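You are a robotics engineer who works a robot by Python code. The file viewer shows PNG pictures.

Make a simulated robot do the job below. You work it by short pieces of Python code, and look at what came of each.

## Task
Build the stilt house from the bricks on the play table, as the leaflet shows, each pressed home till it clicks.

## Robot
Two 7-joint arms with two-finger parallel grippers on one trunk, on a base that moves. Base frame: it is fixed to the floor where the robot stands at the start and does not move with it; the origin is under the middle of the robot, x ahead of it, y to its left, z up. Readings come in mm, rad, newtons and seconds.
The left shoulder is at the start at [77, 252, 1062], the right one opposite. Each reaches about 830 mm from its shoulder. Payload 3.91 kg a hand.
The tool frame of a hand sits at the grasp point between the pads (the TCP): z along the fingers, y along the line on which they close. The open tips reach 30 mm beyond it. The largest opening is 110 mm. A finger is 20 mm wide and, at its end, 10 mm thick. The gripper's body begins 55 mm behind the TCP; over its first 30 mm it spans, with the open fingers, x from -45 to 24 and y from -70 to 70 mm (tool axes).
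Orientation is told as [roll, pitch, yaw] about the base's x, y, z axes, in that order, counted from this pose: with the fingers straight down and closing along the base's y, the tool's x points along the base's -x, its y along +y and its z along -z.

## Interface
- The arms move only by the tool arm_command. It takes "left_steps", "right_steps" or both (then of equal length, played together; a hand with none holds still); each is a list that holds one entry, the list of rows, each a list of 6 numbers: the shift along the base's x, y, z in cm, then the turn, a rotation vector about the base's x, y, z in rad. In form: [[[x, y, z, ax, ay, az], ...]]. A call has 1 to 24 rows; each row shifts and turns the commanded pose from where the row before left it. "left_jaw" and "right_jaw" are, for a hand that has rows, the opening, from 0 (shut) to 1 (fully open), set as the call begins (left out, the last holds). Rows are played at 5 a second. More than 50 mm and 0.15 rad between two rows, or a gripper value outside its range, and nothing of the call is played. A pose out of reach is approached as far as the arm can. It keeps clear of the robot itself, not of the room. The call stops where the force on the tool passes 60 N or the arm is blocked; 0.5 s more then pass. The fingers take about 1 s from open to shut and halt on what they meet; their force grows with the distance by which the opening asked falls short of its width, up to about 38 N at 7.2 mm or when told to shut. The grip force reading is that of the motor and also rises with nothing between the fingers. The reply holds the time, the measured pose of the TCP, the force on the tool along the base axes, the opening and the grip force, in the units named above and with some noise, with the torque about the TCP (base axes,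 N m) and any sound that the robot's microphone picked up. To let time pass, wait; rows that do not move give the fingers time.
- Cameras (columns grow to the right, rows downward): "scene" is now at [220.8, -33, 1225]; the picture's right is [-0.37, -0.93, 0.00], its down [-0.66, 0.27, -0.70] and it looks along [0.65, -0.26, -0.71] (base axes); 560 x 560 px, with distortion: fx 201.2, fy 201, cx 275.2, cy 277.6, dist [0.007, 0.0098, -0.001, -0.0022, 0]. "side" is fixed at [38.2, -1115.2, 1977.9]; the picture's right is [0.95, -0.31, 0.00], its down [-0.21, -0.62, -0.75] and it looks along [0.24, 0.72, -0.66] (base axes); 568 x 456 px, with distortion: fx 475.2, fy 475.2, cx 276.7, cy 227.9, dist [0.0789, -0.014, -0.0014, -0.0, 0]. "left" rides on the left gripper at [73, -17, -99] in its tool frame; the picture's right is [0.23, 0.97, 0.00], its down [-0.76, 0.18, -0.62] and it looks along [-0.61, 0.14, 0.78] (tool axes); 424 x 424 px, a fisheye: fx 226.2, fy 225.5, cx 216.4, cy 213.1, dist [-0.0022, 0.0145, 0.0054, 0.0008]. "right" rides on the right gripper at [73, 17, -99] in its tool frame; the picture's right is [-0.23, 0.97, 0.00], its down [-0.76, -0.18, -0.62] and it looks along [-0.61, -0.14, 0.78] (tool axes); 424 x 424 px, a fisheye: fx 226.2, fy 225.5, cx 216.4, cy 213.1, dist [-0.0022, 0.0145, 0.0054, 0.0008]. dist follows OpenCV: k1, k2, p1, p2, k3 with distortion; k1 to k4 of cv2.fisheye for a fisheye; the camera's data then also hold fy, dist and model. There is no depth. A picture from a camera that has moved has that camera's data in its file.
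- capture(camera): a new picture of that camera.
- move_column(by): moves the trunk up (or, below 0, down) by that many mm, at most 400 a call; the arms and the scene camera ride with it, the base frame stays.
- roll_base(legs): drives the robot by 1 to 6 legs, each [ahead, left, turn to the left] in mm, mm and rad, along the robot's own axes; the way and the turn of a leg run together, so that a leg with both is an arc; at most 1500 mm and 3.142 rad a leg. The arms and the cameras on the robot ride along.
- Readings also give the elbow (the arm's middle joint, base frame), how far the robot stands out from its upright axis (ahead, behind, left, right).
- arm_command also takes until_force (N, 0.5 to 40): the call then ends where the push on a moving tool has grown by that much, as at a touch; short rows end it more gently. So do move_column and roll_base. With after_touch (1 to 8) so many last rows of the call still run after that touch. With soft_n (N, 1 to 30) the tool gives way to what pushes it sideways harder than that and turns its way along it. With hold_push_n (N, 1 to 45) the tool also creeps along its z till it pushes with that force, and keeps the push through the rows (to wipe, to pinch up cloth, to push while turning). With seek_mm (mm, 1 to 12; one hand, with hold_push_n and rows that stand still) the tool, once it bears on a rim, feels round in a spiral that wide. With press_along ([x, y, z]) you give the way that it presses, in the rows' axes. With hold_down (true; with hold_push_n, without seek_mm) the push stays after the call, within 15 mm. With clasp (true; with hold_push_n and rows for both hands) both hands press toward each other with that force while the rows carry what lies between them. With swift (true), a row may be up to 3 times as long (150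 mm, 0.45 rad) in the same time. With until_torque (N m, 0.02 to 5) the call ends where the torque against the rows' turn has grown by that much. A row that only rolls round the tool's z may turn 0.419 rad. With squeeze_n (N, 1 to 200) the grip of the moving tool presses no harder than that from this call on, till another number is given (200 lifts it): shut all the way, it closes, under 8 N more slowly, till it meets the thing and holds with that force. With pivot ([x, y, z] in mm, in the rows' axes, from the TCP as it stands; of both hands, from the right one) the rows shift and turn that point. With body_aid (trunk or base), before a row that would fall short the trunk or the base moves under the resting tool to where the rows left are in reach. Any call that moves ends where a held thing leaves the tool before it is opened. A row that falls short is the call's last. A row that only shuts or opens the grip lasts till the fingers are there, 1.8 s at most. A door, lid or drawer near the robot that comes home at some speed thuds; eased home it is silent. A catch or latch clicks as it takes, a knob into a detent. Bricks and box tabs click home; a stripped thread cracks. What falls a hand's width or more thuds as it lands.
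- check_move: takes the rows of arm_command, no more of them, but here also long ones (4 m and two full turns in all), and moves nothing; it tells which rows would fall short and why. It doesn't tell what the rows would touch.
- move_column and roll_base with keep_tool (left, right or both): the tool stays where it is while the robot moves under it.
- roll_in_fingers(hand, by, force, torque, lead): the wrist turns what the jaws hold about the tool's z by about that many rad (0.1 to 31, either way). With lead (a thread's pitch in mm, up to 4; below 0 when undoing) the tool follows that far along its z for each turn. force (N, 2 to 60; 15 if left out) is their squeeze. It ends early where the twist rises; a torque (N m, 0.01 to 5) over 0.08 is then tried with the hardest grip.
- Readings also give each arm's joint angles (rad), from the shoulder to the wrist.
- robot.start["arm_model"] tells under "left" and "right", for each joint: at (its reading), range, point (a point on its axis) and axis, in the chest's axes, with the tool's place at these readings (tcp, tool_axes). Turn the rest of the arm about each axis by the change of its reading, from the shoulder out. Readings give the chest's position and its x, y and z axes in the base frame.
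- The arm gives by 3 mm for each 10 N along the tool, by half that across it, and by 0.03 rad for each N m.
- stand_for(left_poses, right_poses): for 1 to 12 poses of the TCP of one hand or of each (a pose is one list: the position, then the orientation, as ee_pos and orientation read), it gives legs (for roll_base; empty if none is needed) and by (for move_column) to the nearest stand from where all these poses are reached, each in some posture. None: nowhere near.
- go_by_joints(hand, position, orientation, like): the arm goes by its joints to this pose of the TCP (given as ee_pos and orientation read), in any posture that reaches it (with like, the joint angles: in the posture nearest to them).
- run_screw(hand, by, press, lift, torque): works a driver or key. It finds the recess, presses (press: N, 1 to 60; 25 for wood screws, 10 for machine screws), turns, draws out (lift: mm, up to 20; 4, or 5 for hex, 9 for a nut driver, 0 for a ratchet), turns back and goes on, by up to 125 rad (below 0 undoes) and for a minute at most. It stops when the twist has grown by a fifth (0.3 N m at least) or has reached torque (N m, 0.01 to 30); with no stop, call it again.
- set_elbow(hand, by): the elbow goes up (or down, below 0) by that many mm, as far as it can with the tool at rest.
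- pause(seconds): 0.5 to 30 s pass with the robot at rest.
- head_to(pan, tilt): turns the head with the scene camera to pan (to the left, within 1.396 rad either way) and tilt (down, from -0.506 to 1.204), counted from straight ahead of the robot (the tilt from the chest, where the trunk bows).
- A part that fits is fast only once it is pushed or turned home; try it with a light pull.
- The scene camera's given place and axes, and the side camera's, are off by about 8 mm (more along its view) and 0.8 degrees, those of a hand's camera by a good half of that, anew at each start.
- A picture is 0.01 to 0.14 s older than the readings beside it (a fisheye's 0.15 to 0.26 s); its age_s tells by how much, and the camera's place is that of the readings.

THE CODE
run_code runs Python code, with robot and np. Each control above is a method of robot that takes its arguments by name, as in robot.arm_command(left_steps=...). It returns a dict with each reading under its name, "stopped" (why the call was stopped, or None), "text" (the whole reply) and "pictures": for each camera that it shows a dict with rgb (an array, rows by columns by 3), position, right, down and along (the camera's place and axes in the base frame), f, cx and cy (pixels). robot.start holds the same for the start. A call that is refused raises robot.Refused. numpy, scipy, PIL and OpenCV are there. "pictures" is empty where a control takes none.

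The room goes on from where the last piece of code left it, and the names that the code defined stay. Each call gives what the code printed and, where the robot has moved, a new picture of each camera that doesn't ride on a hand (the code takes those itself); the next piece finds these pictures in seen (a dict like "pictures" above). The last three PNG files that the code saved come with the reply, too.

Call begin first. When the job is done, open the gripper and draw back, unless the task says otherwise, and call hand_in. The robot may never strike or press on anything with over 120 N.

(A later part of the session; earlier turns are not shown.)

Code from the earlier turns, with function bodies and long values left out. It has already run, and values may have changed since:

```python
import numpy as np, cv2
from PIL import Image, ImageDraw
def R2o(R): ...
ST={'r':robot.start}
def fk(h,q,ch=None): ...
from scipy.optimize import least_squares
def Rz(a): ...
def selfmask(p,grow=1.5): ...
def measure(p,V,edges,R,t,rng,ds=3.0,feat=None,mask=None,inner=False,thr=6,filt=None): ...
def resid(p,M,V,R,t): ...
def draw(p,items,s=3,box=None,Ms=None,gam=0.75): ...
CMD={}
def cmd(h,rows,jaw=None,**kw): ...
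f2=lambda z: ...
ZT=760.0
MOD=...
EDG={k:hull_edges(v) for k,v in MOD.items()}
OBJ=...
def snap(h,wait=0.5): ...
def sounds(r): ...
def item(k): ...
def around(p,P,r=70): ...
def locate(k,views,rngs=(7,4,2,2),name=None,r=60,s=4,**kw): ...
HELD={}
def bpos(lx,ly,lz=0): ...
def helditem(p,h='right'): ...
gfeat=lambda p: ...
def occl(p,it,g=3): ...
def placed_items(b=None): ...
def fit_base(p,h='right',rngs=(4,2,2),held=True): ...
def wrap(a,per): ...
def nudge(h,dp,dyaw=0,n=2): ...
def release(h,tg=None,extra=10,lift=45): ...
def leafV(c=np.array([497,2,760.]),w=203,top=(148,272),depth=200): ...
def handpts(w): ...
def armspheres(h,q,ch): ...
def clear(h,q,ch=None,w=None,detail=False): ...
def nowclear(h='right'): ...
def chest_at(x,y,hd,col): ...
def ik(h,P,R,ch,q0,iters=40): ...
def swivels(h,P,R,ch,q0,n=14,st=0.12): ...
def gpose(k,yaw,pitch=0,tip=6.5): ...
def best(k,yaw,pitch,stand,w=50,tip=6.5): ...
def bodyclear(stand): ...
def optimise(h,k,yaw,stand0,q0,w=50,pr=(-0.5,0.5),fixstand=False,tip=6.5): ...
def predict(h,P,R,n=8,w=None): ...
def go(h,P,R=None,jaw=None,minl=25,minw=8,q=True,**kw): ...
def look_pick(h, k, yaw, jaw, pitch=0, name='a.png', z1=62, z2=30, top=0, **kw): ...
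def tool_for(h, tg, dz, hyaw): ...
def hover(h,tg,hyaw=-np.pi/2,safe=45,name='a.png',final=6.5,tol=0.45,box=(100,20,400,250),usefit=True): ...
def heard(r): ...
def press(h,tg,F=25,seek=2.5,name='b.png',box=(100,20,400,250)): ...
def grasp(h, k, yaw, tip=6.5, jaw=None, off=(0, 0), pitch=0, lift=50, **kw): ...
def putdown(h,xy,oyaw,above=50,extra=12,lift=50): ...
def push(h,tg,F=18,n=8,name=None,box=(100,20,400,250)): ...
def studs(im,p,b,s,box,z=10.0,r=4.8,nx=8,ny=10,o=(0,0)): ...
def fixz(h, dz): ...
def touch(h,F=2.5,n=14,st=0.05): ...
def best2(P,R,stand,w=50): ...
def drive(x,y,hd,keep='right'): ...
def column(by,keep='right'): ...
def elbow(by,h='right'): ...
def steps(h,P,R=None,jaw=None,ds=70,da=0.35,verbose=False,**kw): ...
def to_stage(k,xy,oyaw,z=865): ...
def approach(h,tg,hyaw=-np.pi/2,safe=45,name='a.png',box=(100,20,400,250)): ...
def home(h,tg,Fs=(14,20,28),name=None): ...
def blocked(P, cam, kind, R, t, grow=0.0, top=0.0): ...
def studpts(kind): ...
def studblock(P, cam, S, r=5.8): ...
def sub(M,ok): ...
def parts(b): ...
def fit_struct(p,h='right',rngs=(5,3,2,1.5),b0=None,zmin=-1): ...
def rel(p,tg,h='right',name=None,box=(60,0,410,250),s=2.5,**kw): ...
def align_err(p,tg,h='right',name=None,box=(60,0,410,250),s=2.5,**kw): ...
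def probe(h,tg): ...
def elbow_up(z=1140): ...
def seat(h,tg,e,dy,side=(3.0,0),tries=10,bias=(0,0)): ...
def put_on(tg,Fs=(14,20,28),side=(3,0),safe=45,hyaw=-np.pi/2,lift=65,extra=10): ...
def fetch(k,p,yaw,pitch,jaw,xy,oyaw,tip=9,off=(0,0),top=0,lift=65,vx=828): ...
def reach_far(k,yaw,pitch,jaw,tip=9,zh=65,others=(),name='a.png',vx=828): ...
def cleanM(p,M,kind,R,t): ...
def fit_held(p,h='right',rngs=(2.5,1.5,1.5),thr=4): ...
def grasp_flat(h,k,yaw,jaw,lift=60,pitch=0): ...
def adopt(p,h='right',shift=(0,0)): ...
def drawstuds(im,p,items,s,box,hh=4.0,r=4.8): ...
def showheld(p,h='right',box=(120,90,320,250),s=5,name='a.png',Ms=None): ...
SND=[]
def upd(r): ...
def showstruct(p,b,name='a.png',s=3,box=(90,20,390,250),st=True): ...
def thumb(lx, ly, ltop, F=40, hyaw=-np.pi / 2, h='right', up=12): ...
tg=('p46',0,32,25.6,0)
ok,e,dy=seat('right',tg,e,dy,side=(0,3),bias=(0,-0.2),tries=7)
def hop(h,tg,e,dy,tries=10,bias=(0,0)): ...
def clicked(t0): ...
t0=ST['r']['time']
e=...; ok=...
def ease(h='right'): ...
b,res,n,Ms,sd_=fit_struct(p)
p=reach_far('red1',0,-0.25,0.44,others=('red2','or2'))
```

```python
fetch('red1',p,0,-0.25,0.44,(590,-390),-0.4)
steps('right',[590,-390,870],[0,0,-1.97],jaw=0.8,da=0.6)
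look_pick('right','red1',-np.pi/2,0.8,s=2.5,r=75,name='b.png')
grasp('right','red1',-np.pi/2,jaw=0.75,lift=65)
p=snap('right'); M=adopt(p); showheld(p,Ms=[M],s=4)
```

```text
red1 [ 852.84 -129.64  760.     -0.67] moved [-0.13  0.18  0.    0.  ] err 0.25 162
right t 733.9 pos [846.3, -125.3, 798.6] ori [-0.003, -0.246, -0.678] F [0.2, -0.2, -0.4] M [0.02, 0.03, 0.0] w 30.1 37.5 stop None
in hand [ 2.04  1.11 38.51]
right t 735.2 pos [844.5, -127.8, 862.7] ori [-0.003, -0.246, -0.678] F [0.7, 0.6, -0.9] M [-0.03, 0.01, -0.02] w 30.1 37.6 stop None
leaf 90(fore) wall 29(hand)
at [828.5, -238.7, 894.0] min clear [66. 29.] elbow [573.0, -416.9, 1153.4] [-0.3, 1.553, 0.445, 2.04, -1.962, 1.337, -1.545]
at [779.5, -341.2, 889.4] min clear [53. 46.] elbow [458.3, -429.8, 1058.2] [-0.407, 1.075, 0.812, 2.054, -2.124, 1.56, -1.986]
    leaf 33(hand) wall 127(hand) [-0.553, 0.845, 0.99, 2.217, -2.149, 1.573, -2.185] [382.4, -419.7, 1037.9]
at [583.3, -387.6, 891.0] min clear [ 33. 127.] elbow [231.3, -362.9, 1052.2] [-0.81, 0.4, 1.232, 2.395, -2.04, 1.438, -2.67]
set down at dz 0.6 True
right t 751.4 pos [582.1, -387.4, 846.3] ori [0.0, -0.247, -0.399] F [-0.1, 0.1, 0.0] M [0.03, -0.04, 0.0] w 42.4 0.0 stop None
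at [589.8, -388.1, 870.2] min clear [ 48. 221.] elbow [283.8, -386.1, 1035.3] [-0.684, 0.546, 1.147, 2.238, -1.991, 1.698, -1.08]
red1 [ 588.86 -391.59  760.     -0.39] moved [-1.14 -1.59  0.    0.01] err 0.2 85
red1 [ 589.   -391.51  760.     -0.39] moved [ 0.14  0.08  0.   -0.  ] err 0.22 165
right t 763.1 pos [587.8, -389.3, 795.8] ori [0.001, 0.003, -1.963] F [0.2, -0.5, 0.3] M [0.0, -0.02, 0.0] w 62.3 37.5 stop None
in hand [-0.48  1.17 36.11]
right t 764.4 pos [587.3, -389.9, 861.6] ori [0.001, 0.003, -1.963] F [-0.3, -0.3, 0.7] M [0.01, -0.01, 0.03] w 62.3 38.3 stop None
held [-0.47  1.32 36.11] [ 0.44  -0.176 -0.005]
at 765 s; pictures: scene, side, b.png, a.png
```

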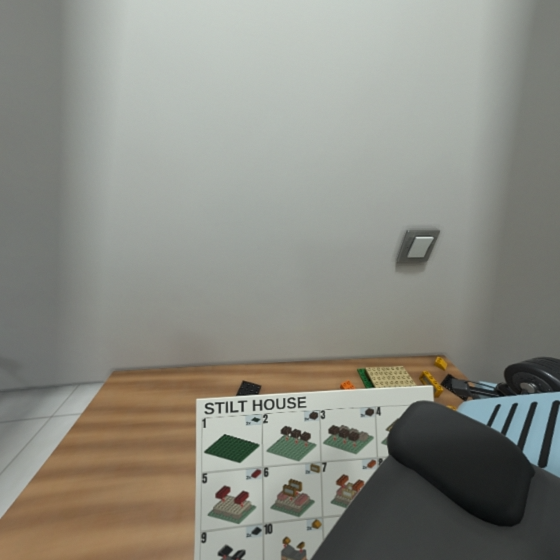

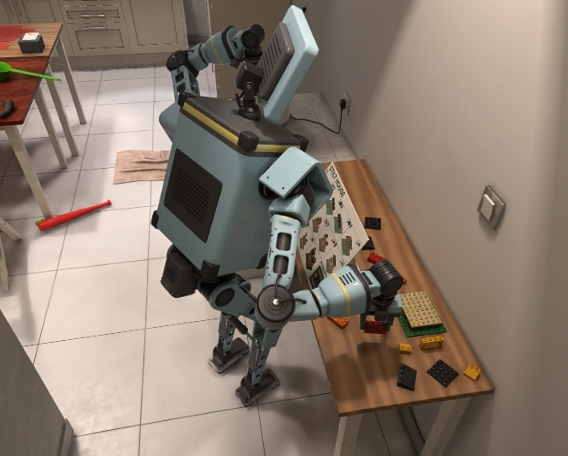

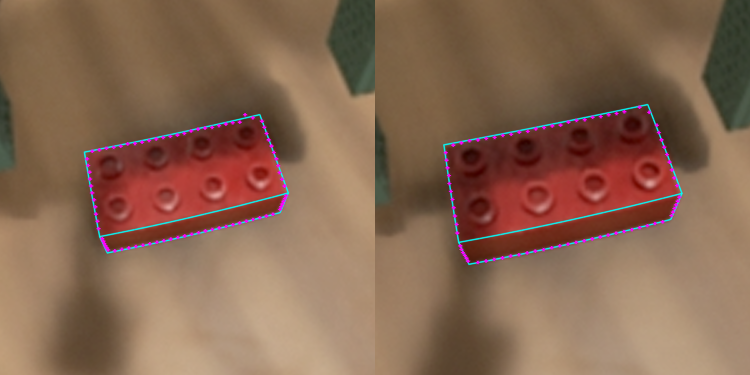

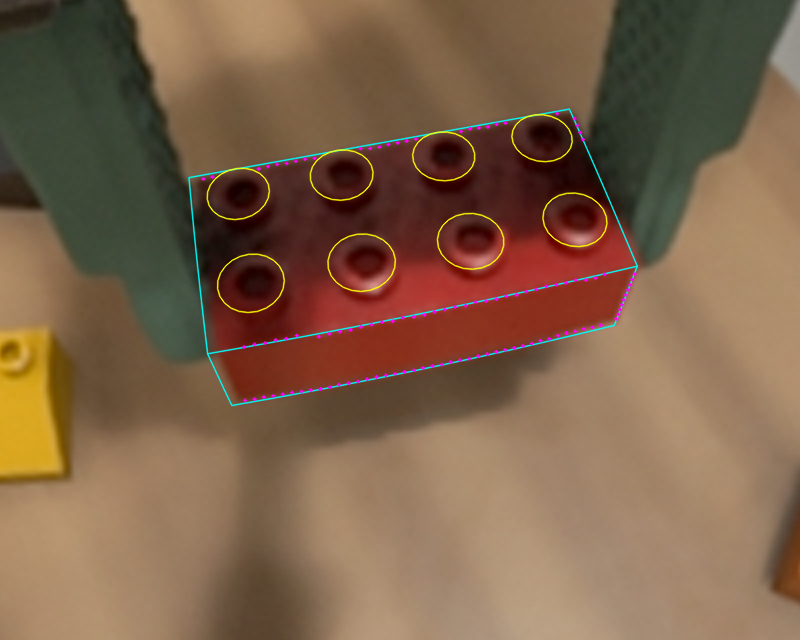

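```python
def fit_held(p,h='right',rngs=(2.5,1.5,1.5),thr=4):
    H=HELD[h]; kind=OBJ[H['k']][0]; V=MOD[kind];E=EDG[kind]; t0=p['tR']@H['t']+p['tp']; R0=p['tR']@H['R']
    m=selfmask(p,-0.5); d=np.zeros(3); rgb=255*(p['rgb'].astype(np.float32)/255)**0.8; ax=p['tR'][:2,:2]
    def ps(d): return Rz(d[2])@R0,t0+[d[0],d[1],0]
    for rng in rngs:
        M=cleanM(p,measure(p,V,E,*ps(d),rng,ds=1.5,mask=m,inner=True,thr=thr,feat=rgb),kind,*ps(d))
        def g(d):
            r=resid(p,M,V,*ps(d))*np.clip(M['g']/12,0.3,1); r=np.sign(r)*0.5*np.sqrt(np.log1p((r/0.5)**2))
            return np.r_[r,(d[:2]@ax)/[1.0,0.12],d[2]/0.004]
        s=least_squares(g,d,x_scale=[1,1,.03]); d=s.x
    return d,ps(d),M
def to_stage(k,xy,oyaw,z=890):
    steps('right',[790,-380,z]); 
    H=HELD['right']; R=Rz(oyaw)@H['R'].T; P=np.array([xy[0],xy[1],ZT])-R@H['t']
    steps('right',[P[0],P[1]-15,max(z,P[2]+50)],R)
    putdown('right',xy,oyaw,above=45)
def put_on(tg,Fs=(22,32,40),side=(0,3),safe=40,hyaw=-np.pi/2,lift=65,extra=10,bias=(-0.2,0),name='a.png'):
    e,dy=approach('right',tg,hyaw=hyaw,safe=safe,name=name)
    ok,e,dy=seat('right',tg,e,dy,side=side,bias=bias,tries=7)
    if not ok: print('NOT SEATED'); align_err(snap('right'),tg,name='b.png'); return False
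    t0=ST['r']['time']; ok,e=home('right',tg,Fs)
    if clicked(t0) and abs(e[2])<1.0: ease(); release('right',tg,lift=lift,extra=extra); return True
    align_err(snap('right'),tg,name='b.png'); return False
HELD['right']['t'][1]=0.85
tg=('b24',0,-48,32,0)
put_on(tg)
```

```text
at [767.0, -387.6, 869.0] min clear [100.  50.] elbow [462.9, -430.3, 1068.3] [-0.442, 1.101, 0.836, 1.78, -1.883, 1.571, -1.178]
high [ -0.61   0.66 -41.52] 0.0034 b[ 774.58  -341.157  759.156   -0.153] res 0.25 n313 sd[0.05 0.08 0.16] held[0.018 0.046 0.001]
err [ -0.24   1.3  -14.16] 0.0049 b[ 774.188 -340.496  758.5     -0.153] res 0.25 n283 sd[0.05 0.08 0.12] held[0.006 0.047 0.   ]
touch True err [ 0.18 -4.56 -4.75] -0.0036 b[ 774.412 -341.942  759.179   -0.156] res 0.24 n277 sd[0.05 0.06 0.1 ] held[0.04  0.241 0.001] 
touch True err [-0.4  -0.25 -3.67] 0.0001 b[ 774.291 -341.576  759.69    -0.152] res 0.19 n269 sd[0.05 0.06 0.1 ] held[-0.062 -0.288  0.001] 
   >> 778.7 heard: click
right t 778.7 pos [766.9, -387.7, 828.3] ori [0.0, -0.007, -1.719] F [-3.3, -1.8, 23.6] M [-0.06, 0.27, -0.08] w 62.3 38.1 stop None
['heard: click'] [-3.51, -1.85, 16.51]
err [-0.4  -0.21 -0.22] 0.0006 b[ 774.323 -341.29   759.423   -0.152] res 0.21 n269 sd[0.05 0.06 0.09] held[-0.051 -0.311  0.   ]
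right t 783.1 pos [767.6, -386.7, 892.5] ori [0.002, -0.006, -1.719] F [0.0, -1.1, 0.0] M [-0.02, 0.01, 0.01] w 72.2 0.2 stop None
at 783 s; pictures: scene, side, a.png
```

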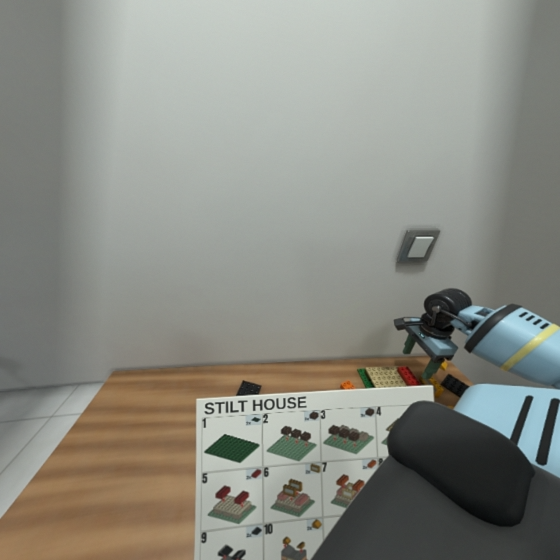

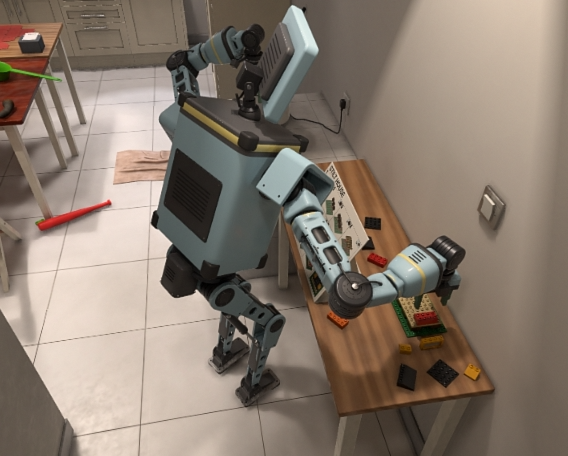

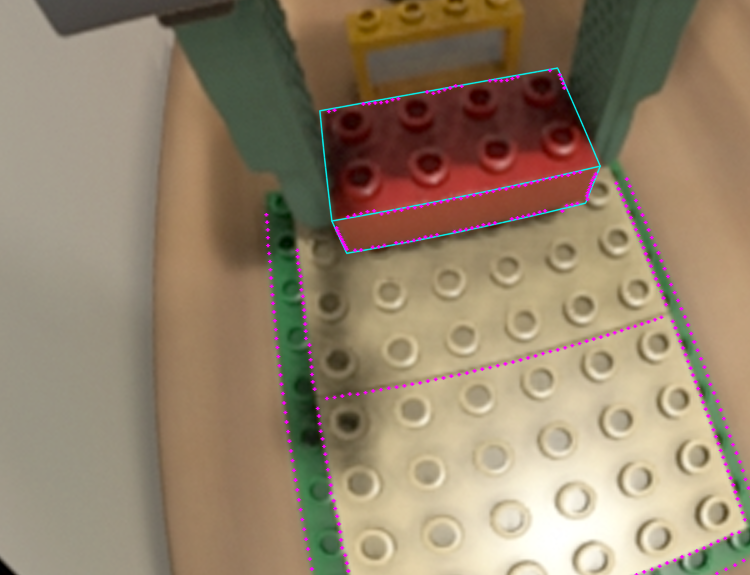

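```python
def stand_now():
    r=ST['r']; return (*r['robot x, y, heading'],float(np.interp(r['chest position'][2],[1076,1134,1195.5,1254],[0,60,120,175])))
print(stand_now())
def best3(P,R,stand,w=50):
    ch=chest_at(*stand); yaw=R2o(R)[2]
    for q0 in([-0.95,2.42,0.7,1.8,-1.9,1.0,-1.6-yaw],[-0.9,2.3,0.6,1.8,-1.2,1.0,-2.2-yaw],[-0.8,1.7,0.8,2.2,-1.7,1.2,-2.3-yaw]):
        Q=swivels('right',P,R,ch,q0,n=8,st=0.15)
        if Q: break
    if not Q: return None
    return [(int(fk('right',q,ch)[2][3][2]),clear('right',q,ch,w,True)) for q in (Q[0],Q[len(Q)//2],Q[-1])],Q[len(Q)//2].round(2)
for k,yaw,pt,w in[('red2',-2.52,0,85),('red2',-0.95,0.2,50),('or2',-1.35,0,85),('bs2',-0.26,0.25,85)]:
    print(k,yaw,pt,best3(*gpose(k,yaw,pt),stand_now(),w))
for S in[(300,200,0.45,105),(310,230,0.4,110),(280,200,0.55,110)]:
    print(S,round(bodyclear(S)))
    for k,yaw,pt,w,tip in[('bp2',-0.5,0,85,0),('bp2',-2.07,0,85,0),('win2',-0.19,0.35,85,20),('win2',-0.19,0.5,85,20),('bs2',-0.26,0.25,85,9)]:
        print('  ',k,yaw,pt,best3(*gpose(k,yaw,pt,tip),S,w))
```

```text
(281.2, 93.4, 0.388, 102.4390243902439)
red2 -2.52 0 ([(1277, 'leaf 57(fore) wall 57(hand)'), (1219, 'leaf 49(fore) wall 57(hand)'), (1155, 'leaf 38(fore) wall 57(hand)')], array([-0.79,  2.2 ,  0.42,  2.05, -1.79,  0.73,  0.83]))
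red2 -0.95 0.2 ([(1266, 'leaf 74(hand) wall 63(fore)'), (1207, 'leaf 64(fore) wall 69(fore)'), (1155, 'leaf 51(fore) wall 73(wrist)')], array([-0.8 ,  2.09,  0.45,  1.95, -1.45,  0.66, -1.14]))
or2 -1.35 0 ([(1278, 'leaf 70(fore) wall 62(hand)'), (1176, 'leaf 45(fore) wall 62(hand)'), (1153, 'leaf 41(fore) wall 62(hand)')], array([-0.72,  1.75,  0.45,  1.97, -1.78,  0.92, -0.8 ]))
bs2 -0.26 0.25 ([(1223, 'leaf 76(hand) wall 46(fore)'), (1186, 'leaf 76(hand) wall 46(fore)'), (1159, 'leaf 66(upper) wall 47(fore)')], array([-1.01,  2.38,  0.73,  1.76, -1.26,  0.85, -1.76]))
(300, 200, 0.45, 105) 29
   bp2 -0.5 0 ([(1236, 'leaf 97(hand) wall 39(fore)'), (1197, 'leaf 91(upper) wall 38(fore)'), (1169, 'leaf 75(upper) wall 40(fore)')], array([-0.97,  2.33,  0.65,  1.8 , -1.6 ,  0.78, -1.26]))
   bp2 -2.07 0 ([(1236, 'leaf 93(hand) wall 34(hand)'), (1197, 'leaf 91(upper) wall 34(hand)'), (1169, 'leaf 75(upper) wall 34(hand)')], array([-0.97,  2.33,  0.65,  1.8 , -1.6 ,  0.78,  0.31]))
   win2 -0.19 0.35 ([(1250, 'leaf 46(hand) wall 52(fore)'), (1206, 'leaf 46(hand) wall 51(fore)'), (1165, 'leaf 46(hand) wall 53(fore)')], array([-0.93,  2.34,  0.62,  1.87, -1.15,  0.81, -1.83]))
   win2 -0.19 0.5 ([(1233, 'leaf 47(hand) wall 31(fore)'), (1203, 'leaf 47(hand) wall 30(fore)'), (1166, 'leaf 47(hand) wall 31(fore)')], array([-0.95,  2.39,  0.57,  1.74, -0.84,  0.87, -2.11]))
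   bs2 -0.26 0.25 ([(1268, 'leaf 76(hand) wall 46(fore)'), (1208, 'leaf 76(hand) wall 52(fore)'), (1157, 'leaf 65(upper) wall 56(wrist)')], array([-0.79,  2.05,  0.41,  1.94, -1.36,  0.8 , -1.89]))
(310, 230, 0.4, 110) 27
   bp2 -0.5 0 ([(1240, 'leaf 97(hand) wall 40(fore)'), (1201, 'leaf 94(fore) wall 41(fore)'), (1173, 'leaf 80(upper) wall 43(fore)')], array([-0.99,  2.34,  0.63,  1.8 , -1.61,  0.77, -1.29]))
   bp2 -2.07 0 ([(1240, 'leaf 93(hand) wall 34(hand)'), (1201, 'leaf 93(hand) wall 34(hand)'), (1173, 'leaf 80(upper) wall 34(hand)')], array([-0.99,  2.34,  0.63,  1.8 , -1.61,  0.77,  0.28]))
   win2 -0.19 0.35 ([(1254, 'leaf 46(hand) wall 54(fore)'), (1210, 'leaf 46(hand) wall 54(fore)'), (1170, 'leaf 46(hand) wall 56(fore)')], array([-0.95,  2.34,  0.6 ,  1.88, -1.16,  0.81, -1.88]))
   win2 -0.19 0.5 ([(1237, 'leaf 47(hand) wall 32(fore)'), (1208, 'leaf 47(hand) wall 32(fore)'), (1171, 'leaf 47(hand) wall 34(fore)')], array([-0.96,  2.39,  0.55,  1.75, -0.85,  0.87, -2.15]))
   bs2 -0.26 0.25 ([(1270, 'leaf 76(hand) wall 48(fore)'), (1213, 'leaf 76(hand) wall 56(fore)'), (1163, 'leaf 65(fore) wall 56(wrist)')], array([-0.8 ,  2.06,  0.4 ,  1.92, -1.35,  0.79, -1.95]))
(280, 200, 0.55, 110) 44
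   bp2 -0.5 0 ([(1257, 'leaf 97(hand) wall 41(fore)'), (1214, 'leaf 96(fore) wall 40(fore)'), (1166, 'leaf 74(upper) wall 42(fore)')], array([-0.9 ,  2.26,  0.49,  1.8 , -1.56,  0.7 , -1.28]))
   bp2 -2.07 0 ([(1257, 'leaf 93(hand) wall 34(hand)'), (1214, 'leaf 93(hand) wall 34(hand)'), (1166, 'leaf 74(upper) wall 33(hand)')], array([-0.9 ,  2.26,  0.49,  1.8 , -1.56,  0.7 ,  0.29]))
   win2 -0.19 0.35 ([(1266, 'leaf 46(hand) wall 55(fore)'), (1221, 'leaf 46(hand) wall 53(fore)'), (1172, 'leaf 46(hand) wall 55(fore)')], array([-0.86,  2.26,  0.47,  1.87, -1.09,  0.75, -1.9 ]))
   win2 -0.19 0.5 ([(1250, 'leaf 47(hand) wall 33(fore)'), (1218, 'leaf 47(hand) wall 31(fore)'), (1173, 'leaf 47(hand) wall 33(fore)')], array([-0.89,  2.31,  0.43,  1.74, -0.77,  0.82, -2.2 ]))
   bs2 -0.26 0.25 ([(1266, 'leaf 76(hand) wall 48(fore)'), (1182, 'leaf 71(fore) wall 57(wrist)'), (1162, 'leaf 66(elbow) wall 56(wrist)')], array([-0.87,  1.81,  0.55,  1.92, -1.46,  0.94, -1.9 ]))
at 783 s; pictures: none, as the robot has not moved
```

```python
p=reach_far('red2',0,0.2,0.44,others=('or2','bs2'),vx=775)
```

```text
at [730.0, -358.2, 895.7] min clear [88. 57.] elbow [448.0, -433.0, 1067.5] [-0.487, 1.056, 0.953, 1.848, -1.682, 1.721, -1.936]
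elbow [458.0, -448.9, 1155.3] [-1.115, 1.194, 1.281, 1.85, -1.459, 1.407, -1.93] leaf 88(hand) wall 70(wrist) None
at [775.4, -240.6, 896.8] min clear [77. 44.] elbow [537.3, -427.2, 1144.2] [-0.817, 1.436, 1.011, 1.948, -1.494, 1.374, -1.58]
at [757.8, -96.1, 863.9] min clear [55. 57.] elbow [646.8, -368.4, 1181.7] [-0.853, 1.831, 0.81, 2.089, -1.543, 1.035, -1.112]
red2 [764.39 -91.2  760.    -0.94] moved [ 0.41 -0.85  0.    0.01] err 0.14 60
or2 [ 775.37 -203.56  760.      0.21] moved [-1.83  1.95  0.   -0.  ] err 0.07 25
bs2 [770.61   7.51 760.    -0.25] moved [-0.86  0.72  0.    0.01] err 0.13 92
at 794 s; pictures: scene, side, a.png
```

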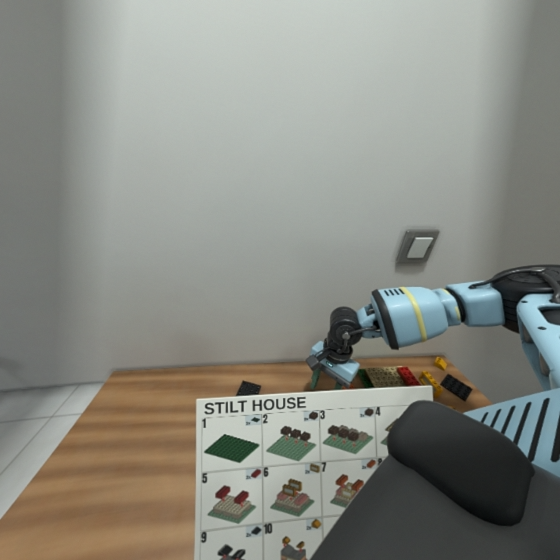

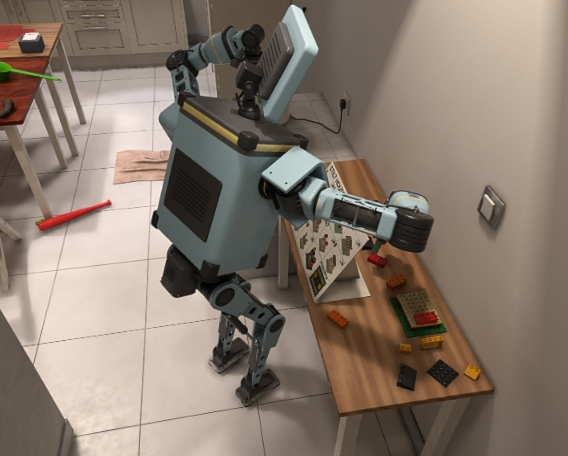

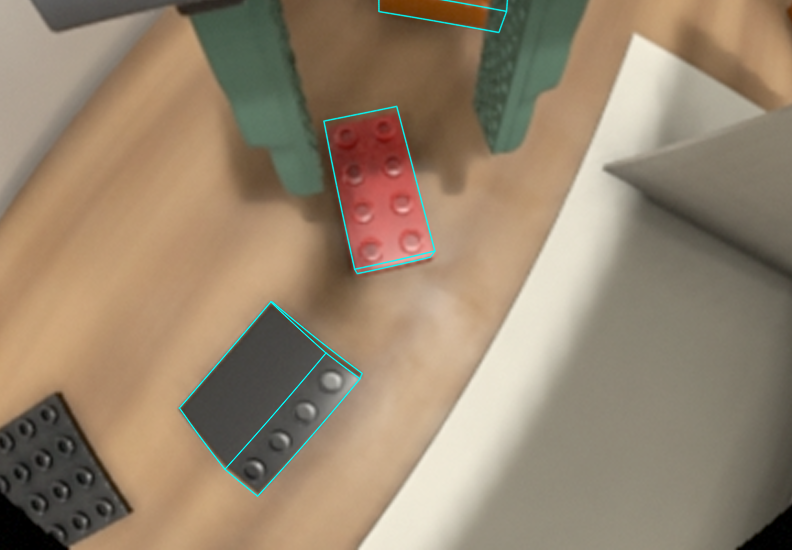

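```python
def to_stage(k,xy,oyaw,z=890,vx=790):
    steps('right',[vx,-380,z]); 
    H=HELD['right']; R=Rz(oyaw)@H['R'].T; P=np.array([xy[0],xy[1],ZT])-R@H['t']
    steps('right',[P[0],P[1]-15,max(z,P[2]+50)],R)
    putdown('right',xy,oyaw,above=45)
def fetch(k,p,yaw,pitch,jaw,xy,oyaw,tip=9,off=(0,0),top=0,lift=65,vx=828,z=895):
    P,R=gpose(k,OBJ[k][1][3]+yaw,pitch,tip); go('right',P+[0,0,30+top],R); p2=snap('right'); locate(k,[p,p2],rngs=(3,2))
    grasp('right',k,yaw,tip=tip,pitch=pitch,jaw=jaw,lift=lift,off=off); print(nowclear())
    if CMD['right'][0][1]>-230: steps('right',[vx,-240,z],ds=60)
    elbow_up()
    to_stage(k,xy,oyaw,z=z,vx=vx-35)
fetch('red2',p,0,0.2,0.44,(580,-410),-0.5,vx=775)
steps('right',[580,-410,870],[0,0,-2.07],jaw=0.8,da=0.6)
look_pick('right','red2',-np.pi/2,0.8,s=2.2,r=75,name='b.png')
grasp('right','red2',-np.pi/2,jaw=0.75,lift=75)
p=snap('right'); M=adopt(p)
tg=('b24',0,48,32,0)
put_on(tg)
```

```text
red2 [764.59 -90.94 760.    -0.94] moved [0.19 0.26 0.   0.  ] err 0.2 130
right t 799.1 pos [768.3, -96.3, 798.5] ori [0.003, 0.2, -0.932] F [0.3, -0.2, 0.8] M [0.0, -0.02, -0.01] w 30.3 37.8 stop None
in hand [-0.97  0.1  39.25]
right t 800.4 pos [769.0, -95.4, 862.6] ori [0.003, 0.2, -0.932] F [0.4, -0.9, 0.6] M [0.02, 0.0, 0.03] w 30.3 38.6 stop None
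leaf 68(hand) wall 71(wrist)
at [774.9, -237.2, 895.7] min clear [64. 44.] elbow [539.8, -429.6, 1133.3] [-0.506, 1.419, 0.707, 1.941, -1.534, 1.408, -1.588]
at [740.1, -378.6, 893.7] min clear [86. 47.] elbow [451.9, -438.6, 1085.8] [-0.55, 1.107, 0.967, 1.759, -1.655, 1.667, -2.014]
at [585.5, -429.4, 894.0] min clear [ 96. 102.] elbow [313.0, -416.3, 1080.5] [-0.805, 0.702, 1.234, 2.012, -1.763, 1.784, -2.632]
set down at dz -0.8 True
right t 815.8 pos [585.3, -414.5, 849.3] ori [0.0, 0.198, -0.499] F [0.0, -1.2, -0.5] M [0.0, 0.04, 0.0] w 42.5 0.2 stop None
at [579.8, -409.3, 870.7] min clear [ 94. 214.] elbow [272.3, -379.0, 1034.1] [-0.686, 0.515, 1.169, 2.18, -1.995, 1.696, -1.07]
red2 [ 578.39 -409.42  760.     -0.5 ] moved [-1.61  0.58  0.    0.  ] err 0.18 85
red2 [ 578.84 -409.28  760.     -0.5 ] moved [0.46 0.13 0.   0.  ] err 0.33 167
right t 827.4 pos [578.6, -409.8, 797.5] ori [-0.004, 0.0, -2.073] F [-0.2, 0.1, -0.5] M [0.01, -0.01, 0.02] w 62.3 37.9 stop None
in hand [ 0.25  0.52 37.12]
right t 828.6 pos [578.3, -407.8, 870.4] ori [-0.004, 0.0, -2.072] F [0.7, 0.3, 0.3] M [0.03, -0.01, 0.04] w 62.3 38.2 stop None
held [ 0.08  0.87 37.12] [-0.061 -0.158 -0.   ]
at [780.1, -293.1, 871.8] min clear [71. 50.] elbow [503.2, -427.3, 1072.0] [-0.291, 1.206, 0.613, 1.953, -1.874, 1.553, -0.878]
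high [  0.77  -0.27 -41.9 ] 0.003 b[ 774.714 -341.428  758.589   -0.149] res 0.17 n302 sd[0.08 0.08 0.19] held[ 0.093  0.146 -0.001]
err [ -0.21   0.96 -14.6 ] 0.0007 b[ 774.433 -340.863  759.048   -0.151] res 0.16 n284 sd[0.09 0.07 0.2 ] held[0.023 0.147 0.   ]
touch True err [ 0.97 -3.02 -6.56] 0.0017 b[ 774.476 -341.238  758.148   -0.151] res 0.19 n215 sd[0.11 0.09 0.23] held[-0.079 -0.438 -0.   ] 
touch True err [-0.43 -0.46 -3.63] -0.0092 b[ 774.612 -340.983  758.16    -0.153] res 0.15 n279 sd[0.1  0.08 0.21] held[0.091 0.592 0.001] 
right t 844.0 pos [780.7, -291.9, 830.1] ori [0.006, -0.001, -1.716] F [-4.3, -2.6, 18.4] M [-0.14, 0.15, -0.07] w 62.3 38.2 stop None
[] [-3.4, -2.49, 17.27]
err [-0.25  0.47 -0.56] -0.0017 b[ 774.943 -340.678  758.736   -0.147] res 0.18 n223 sd[0.1  0.08 0.21] held[-0.042 -0.256 -0.001]
   >> 846.2 heard: click
right t 846.2 pos [781.9, -292.2, 830.1] ori [-0.001, -0.003, -1.715] F [-5.9, -5.2, 32.2] M [0.0, 0.53, -0.08] w 62.3 38.2 stop None
['heard: click'] [-5.82, -5.48, 29.85]
err [-0.22  0.63  0.47] -0.0018 b[ 775.839 -340.686  758.785   -0.148] res 0.22 n220 sd[0.11 0.08 0.22] held[-0.058 -0.422 -0.001]
right t 850.6 pos [782.2, -289.4, 894.0] ori [0.0, 0.0, -1.714] F [0.5, 0.1, -0.3] M [0.0, -0.01, 0.01] w 72.4 0.1 stop None
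at 851 s; pictures: scene, side, b.png, a.png
```

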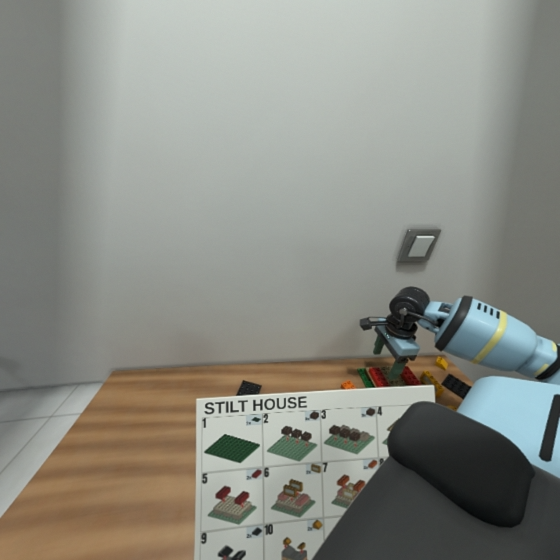

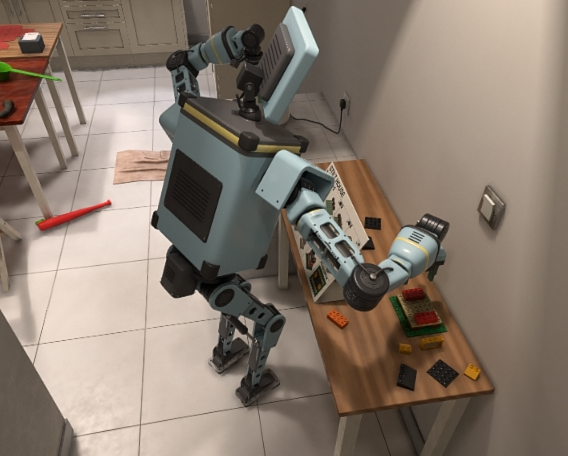

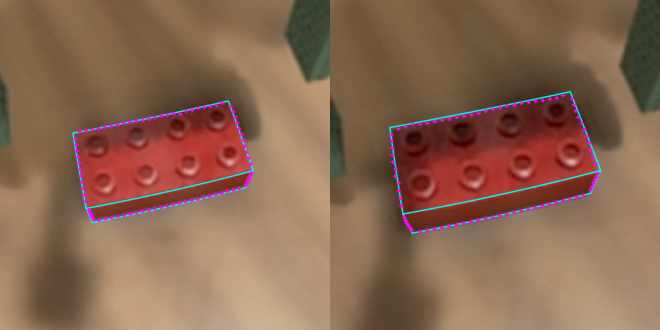

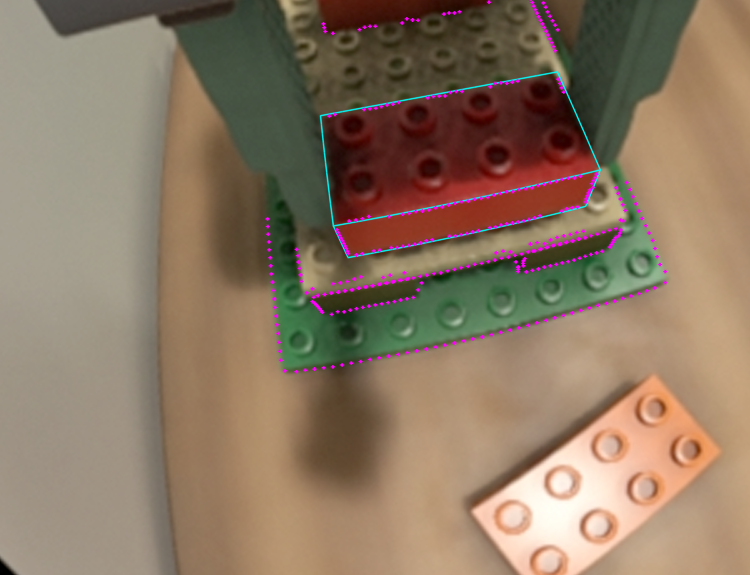

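```python
elbow_up()
steps('right',[790,-240,895],[0,0.1,-0.8],jaw=0.8); elbow_up()
steps('right',[805,-40,885],[0,0.1,-0.5],ds=60)
drive(287,150,0.44)
drive(292,200,0.5)
```

```text
elbow [521.7, -438.2, 1151.9] [-0.969, 1.384, 1.126, 1.957, -1.7, 1.354, -0.822] leaf 89(fore) wall 48(hand) None
at [787.8, -239.8, 894.8] min clear [81. 42.] elbow [551.4, -424.8, 1148.5] [-0.824, 1.477, 1.014, 1.969, -1.592, 1.377, -1.655]
at [804.8, -39.9, 886.9] min clear [63. 48.] elbow [698.4, -304.5, 1200.0] [-0.864, 2.087, 0.923, 1.953, -1.473, 1.134, -1.45]
[286.8, 152.7, 0.43] None [805.2, -40.2, 886.8] leaf 63(hand) wall 53(wrist) [-0.768, 1.815, 0.841, 2.04, -1.543, 1.206, -1.552] [672.9, -296.2, 1185.2] | left [488.1, 609.7, 1174.6] leaf 413(hand) wall 478(wrist) []
[291.4, 200.9, 0.506] None [803.9, -42.3, 886.1] leaf 48(elbow) wall 53(wrist) [-0.679, 1.491, 0.833, 2.094, -1.635, 1.365, -1.688] [634.1, -283.4, 1143.3] | left [461.2, 668.6, 1175.7] leaf 464(upper) wall 513(hand) []
at 863 s; pictures: scene, side
```

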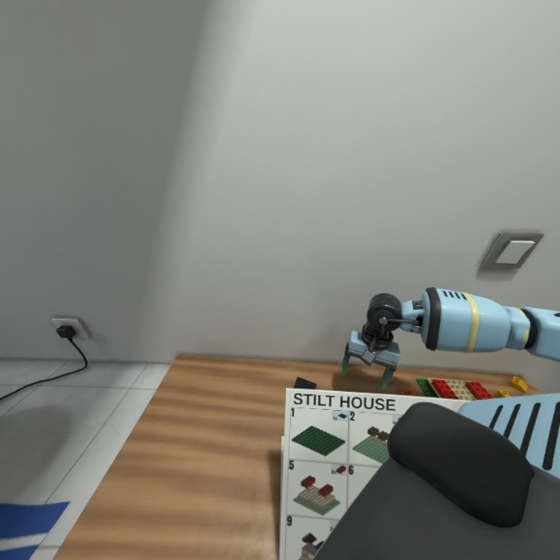

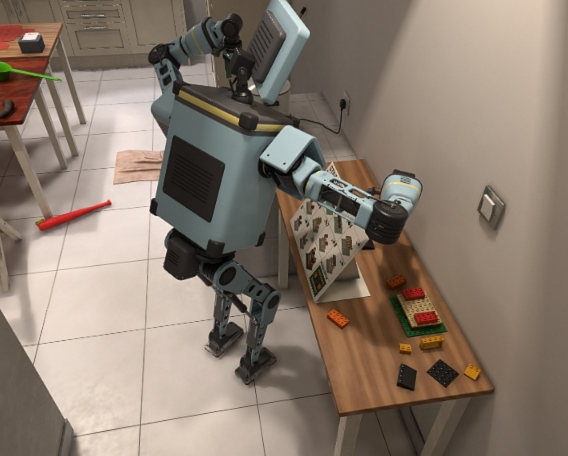

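```python
elbow(70)
P,R=gpose('bp2',-0.5,0,0)
steps('right',P+[-10,0,70],R,jaw=0.8,ds=50)
p=snap('right')
for k in('bp2','win2','bs2'): locate(k,[p])
Image.fromarray(draw(p,[item(kk) for kk in ('bp2','win2','bs2')],2.2,(40,0,400,250))).save('a.png')
P,R=gpose('bp2',OBJ['bp2'][1][3],0,0); go('right',P+[0,0,28],R); p2=snap('right'); locate('bp2',[p,p2],rngs=(3,2)); print(nowclear())
```

```text
elbow [629.6, -284.3, 1150.0] [-0.716, 1.501, 0.85, 2.089, -1.635, 1.351, -1.686] leaf 52(elbow) wall 53(wrist) None
at [835.4, 104.9, 860.5] min clear [64. 49.] elbow [753.6, -152.1, 1199.5] [-0.881, 2.077, 0.843, 1.974, -1.635, 1.075, -1.264]
bp2 [845.19 103.82 760.    -0.5 ] moved [-0.09 -0.14  0.   -0.  ] err 0.24 92
win2 [752.05 119.29 760.     1.46] moved [-0.93 -1.54  0.    0.08] err 0.27 80
bs2 [771.3    6.29 760.    -0.25] moved [ 0.7  -1.23  0.   -0.  ] err 0.07 92
bp2 [845.42 103.73 760.    -0.5 ] moved [ 0.23 -0.1   0.    0.  ] err 0.3 181
leaf 89(upper) wall 40(fore)
at 870 s; pictures: scene, side, a.png
```

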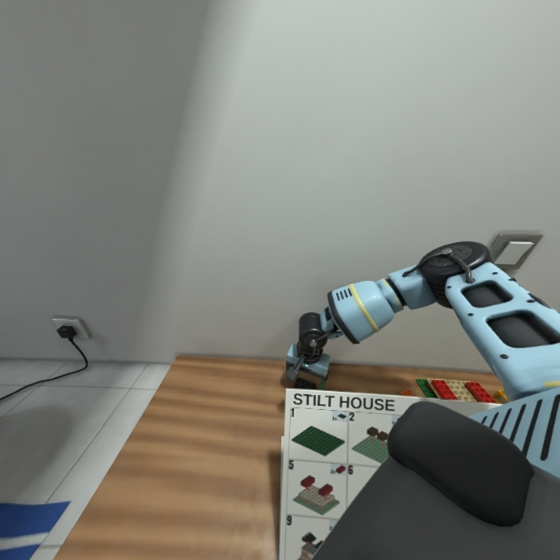

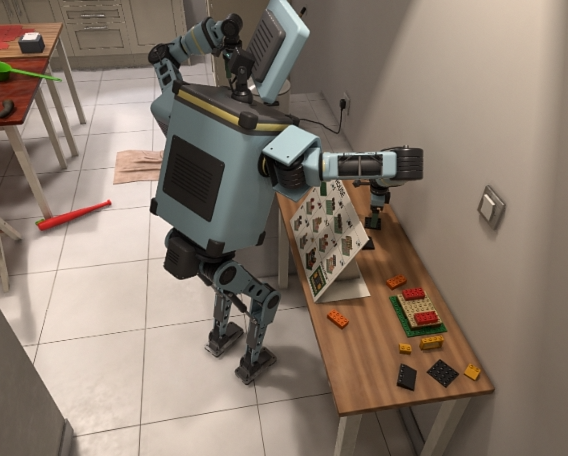

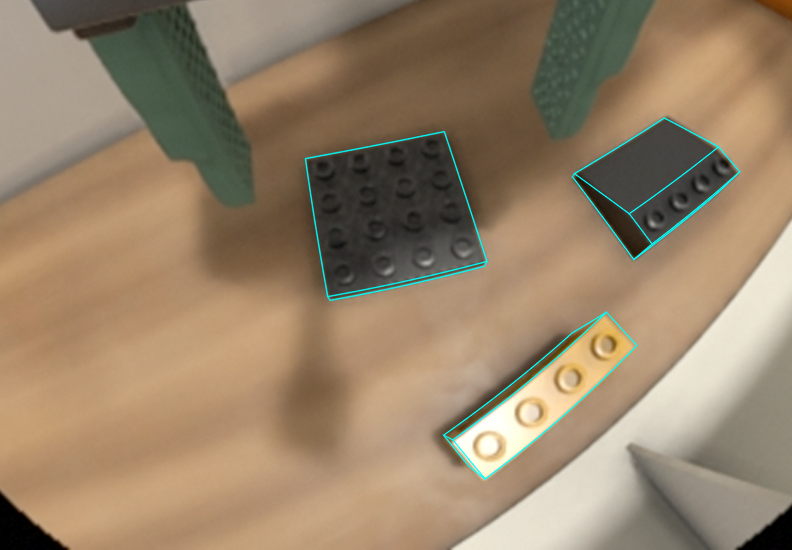

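```python
grasp_flat('right','bp2',0,0.78,lift=35)
steps('right',[843,-35,825],[0,0,-0.35],ds=50)
putdown('right',(843,-35),-0.35,above=25,extra=14,lift=65)
P,R=gpose('win2',OBJ['win2'][1][3]-np.pi/2,0.35,20)
steps('right',[820,60,865],[0,0.2,-0.2],jaw=0.78,ds=50)
steps('right',P+[12,0,45],R,ds=40)
p=snap('right'); locate('win2',[p],name='a.png',r=80,s=3); print(nowclear())
```

```text
table touch True dz 1.3
rest force [-0.14, 0.05, 0.0]
right t 875.9 pos [845.8, 102.8, 791.2] ori [0.0, 0.002, -0.497] F [-0.8, -1.2, 0.7] M [-0.02, -0.03, 0.01] w 62.6 37.7 stop None
in hand [ 0.59  1.33 30.48]
right t 877.4 pos [845.6, 101.3, 825.1] ori [0.001, 0.002, -0.497] F [-0.1, 0.7, 0.4] M [-0.01, -0.01, -0.02] w 62.6 37.8 stop None
at [845.5, -35.8, 825.4] min clear [79. 32.] elbow [686.2, -240.7, 1180.4] [-0.559, 1.738, 0.429, 1.946, -1.703, 1.012, -1.756]
set down at dz -0.5 True
right t 885.7 pos [846.3, -37.4, 853.7] ori [0.006, -0.005, -0.351] F [-0.7, -0.1, 0.0] M [0.01, -0.01, -0.01] w 76.6 0.1 stop None
at [821.8, 62.4, 865.9] min clear [77. 32.] elbow [739.9, -173.8, 1219.6] [-0.625, 2.039, 0.538, 1.939, -1.304, 1.023, -1.864]
at [773.7, 118.0, 853.4] min clear [46. 40.] elbow [771.2, -119.7, 1217.0] [-0.798, 2.194, 0.656, 1.936, -1.162, 0.993, -1.881]
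win2 [752.03 120.58 760.     1.48] moved [-0.02  1.29  0.    0.02] err 0.29 88
leaf 47(hand) wall 46(fore)
at 890 s; pictures: scene, side, a.png
```

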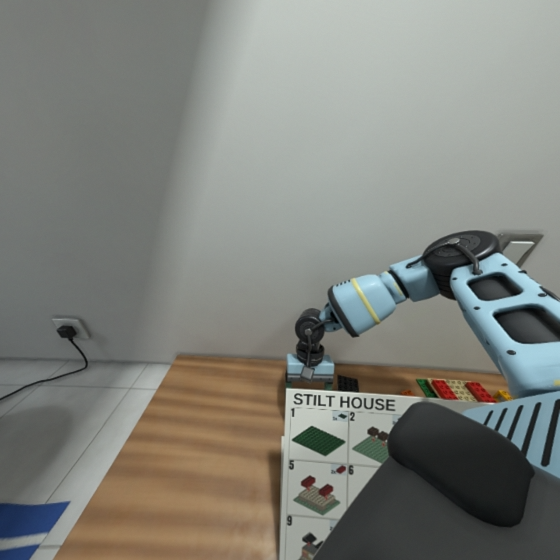

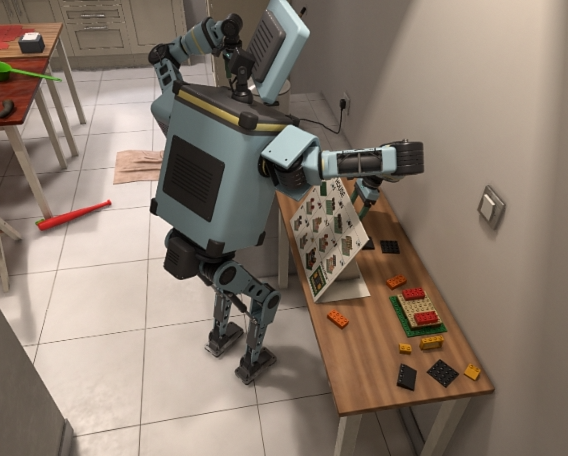

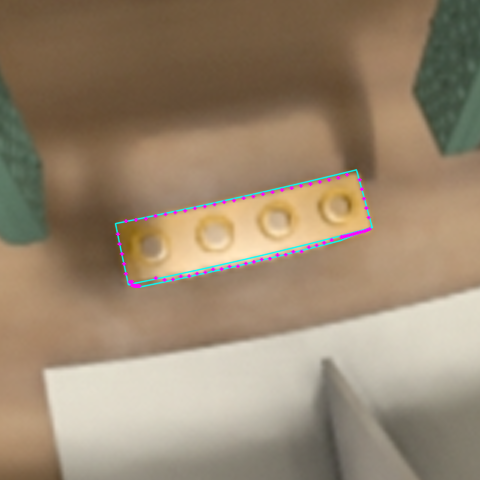

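```python
grasp('right','win2',-np.pi/2,tip=16,pitch=0.35,off=(-4,0),jaw=0.75,lift=50); print(nowclear())
steps('right',[790,20,870],[0,0.35,-0.3],ds=50)
steps('right',[782,-20,875],[0,0.35,-0.5],ds=50)
drive(287,150,0.44)
drive(282,97,0.385)
```

```text
leaf 35(hand) wall 56(fore) [-0.798, 2.196, 0.641, 1.983, -1.196, 0.965, -1.848] [767.7, -123.9, 1216.1]
right t 895.6 pos [758.5, 119.1, 802.8] ori [-0.004, 0.352, -0.091] F [-0.6, 0.6, 0.3] M [0.0, 0.0, 0.02] w 62.6 37.8 stop None
in hand [-8.87  1.05 42.99]
right t 896.8 pos [757.7, 119.4, 854.0] ori [-0.004, 0.352, -0.093] F [0.2, 0.2, -0.9] M [0.0, 0.01, -0.02] w 62.6 38.3 stop None
leaf 32(hand) wall 56(fore)
at [788.9, 20.8, 871.5] min clear [46. 30.] elbow [703.6, -224.3, 1197.1] [-0.548, 1.834, 0.501, 1.967, -1.236, 1.157, -1.918]
at [783.3, -19.2, 875.4] min clear [52. 35.] elbow [646.7, -270.1, 1151.6] [-0.396, 1.571, 0.469, 2.005, -1.363, 1.316, -1.784]
[288.0, 147.7, 0.439] None [782.8, -20.2, 875.6] leaf 71(hand) wall 34(wrist) [-0.585, 1.974, 0.522, 1.953, -1.147, 1.038, -1.747] [698.3, -269.8, 1217.5] | left [487.7, 606.6, 1175.7] leaf 411(hand) wall 479(wrist) []
[280.0, 96.7, 0.383] None [782.6, -20.2, 875.8] leaf 70(hand) wall 34(wrist) [-0.719, 2.225, 0.642, 1.864, -1.026, 0.96, -1.719] [717.0, -270.2, 1229.5] | left [505.0, 545.6, 1174.6] leaf 353(hand) wall 453(wrist) []
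at 904 s; pictures: scene, side
```

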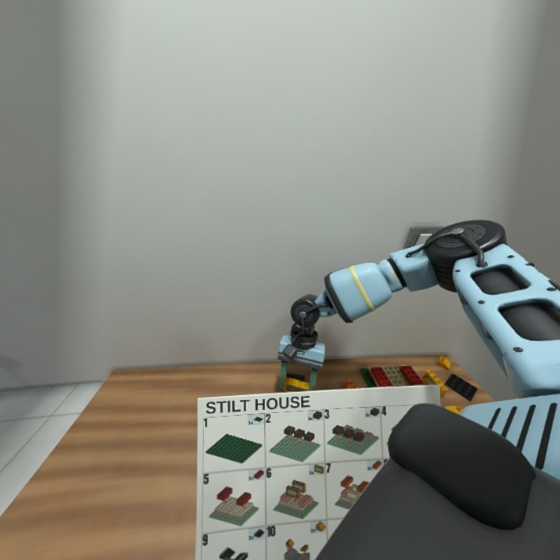

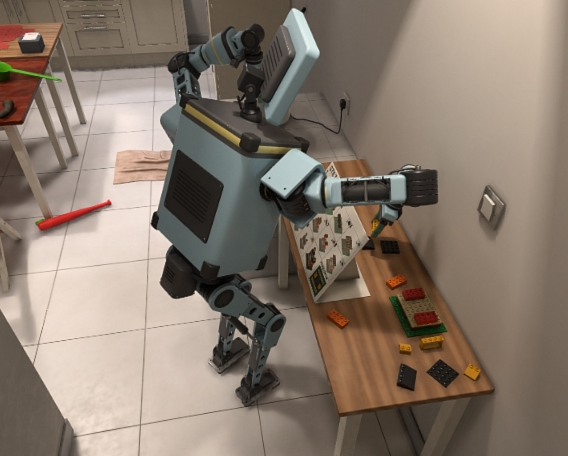

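```python
steps('right',[790,-240,905],[0,0.1,-0.7],ds=60); elbow_up()
steps('right',[755,-385,910])
to_stage('win2',(580,-410),1.02,z=905,vx=735)
steps('right',[580,-410,885],[0,0,-2.12],jaw=0.4,da=0.6)
OBJ['win2'][1][3]-=np.pi
look_pick('right','win2',0,0.4,top=15,s=2.5,r=75,name='b.png')
grasp('right','win2',0,tip=6,jaw=0.33,lift=80)
p=snap('right'); M=adopt(p); showheld(p,Ms=[M],s=4,box=(130,50,310,270))
```

```text
at [790.1, -241.4, 903.6] min clear [72. 35.] elbow [546.8, -420.6, 1101.9] [-0.147, 1.37, 0.487, 1.958, -1.658, 1.573, -1.773]
elbow [552.7, -421.8, 1146.7] [-0.689, 1.477, 0.899, 1.955, -1.59, 1.414, -1.761] leaf 85(hand) wall 39(wrist) None
at [753.0, -385.2, 910.1] min clear [79. 38.] elbow [464.6, -440.0, 1103.0] [-0.663, 1.152, 1.073, 1.792, -1.688, 1.632, -2.206]
at [732.7, -378.9, 906.1] min clear [89. 68.] elbow [444.5, -442.6, 1102.8] [-0.723, 1.1, 1.122, 1.874, -1.689, 1.623, -2.182]
at [582.8, -429.3, 907.0] min clear [ 93. 101.] elbow [330.1, -425.0, 1098.4] [-0.869, 0.773, 1.278, 1.923, -1.607, 1.862, -2.587]
set down at dz -0.6 True
right t 923.4 pos [583.1, -415.0, 851.9] ori [0.001, 0.355, -0.557] F [-0.4, -0.5, -0.7] M [-0.02, 0.02, 0.0] w 75.0 0.1 stop None
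at [577.7, -409.2, 883.5] min clear [ 95. 202.] elbow [273.6, -383.2, 1045.6] [-0.733, 0.525, 1.23, 2.201, -1.932, 1.7, -1.014]
win2 [ 577.74 -411.85  760.     -2.17] moved [-2.26 -1.85  0.   -0.05] err 0.34 80
win2 [ 577.55 -411.85  760.     -2.17] moved [-0.18  0.01  0.    0.  ] err 0.36 144
right t 935.8 pos [574.7, -411.7, 794.8] ori [-0.003, 0.003, -2.16] F [-0.3, -0.2, -0.7] M [-0.01, 0.03, -0.01] w 14.9 37.7 stop None
in hand [ 1.02  1.12 34.79]
right t 937.1 pos [576.1, -411.0, 876.5] ori [-0.003, 0.003, -2.16] F [-0.5, -0.4, 0.2] M [0.03, 0.01, 0.03] w 14.9 37.7 stop None
held [ 1.03  0.93 34.79] [ 0.078 -0.032 -0.003]
at 938 s; pictures: scene, side, b.png, a.png
```

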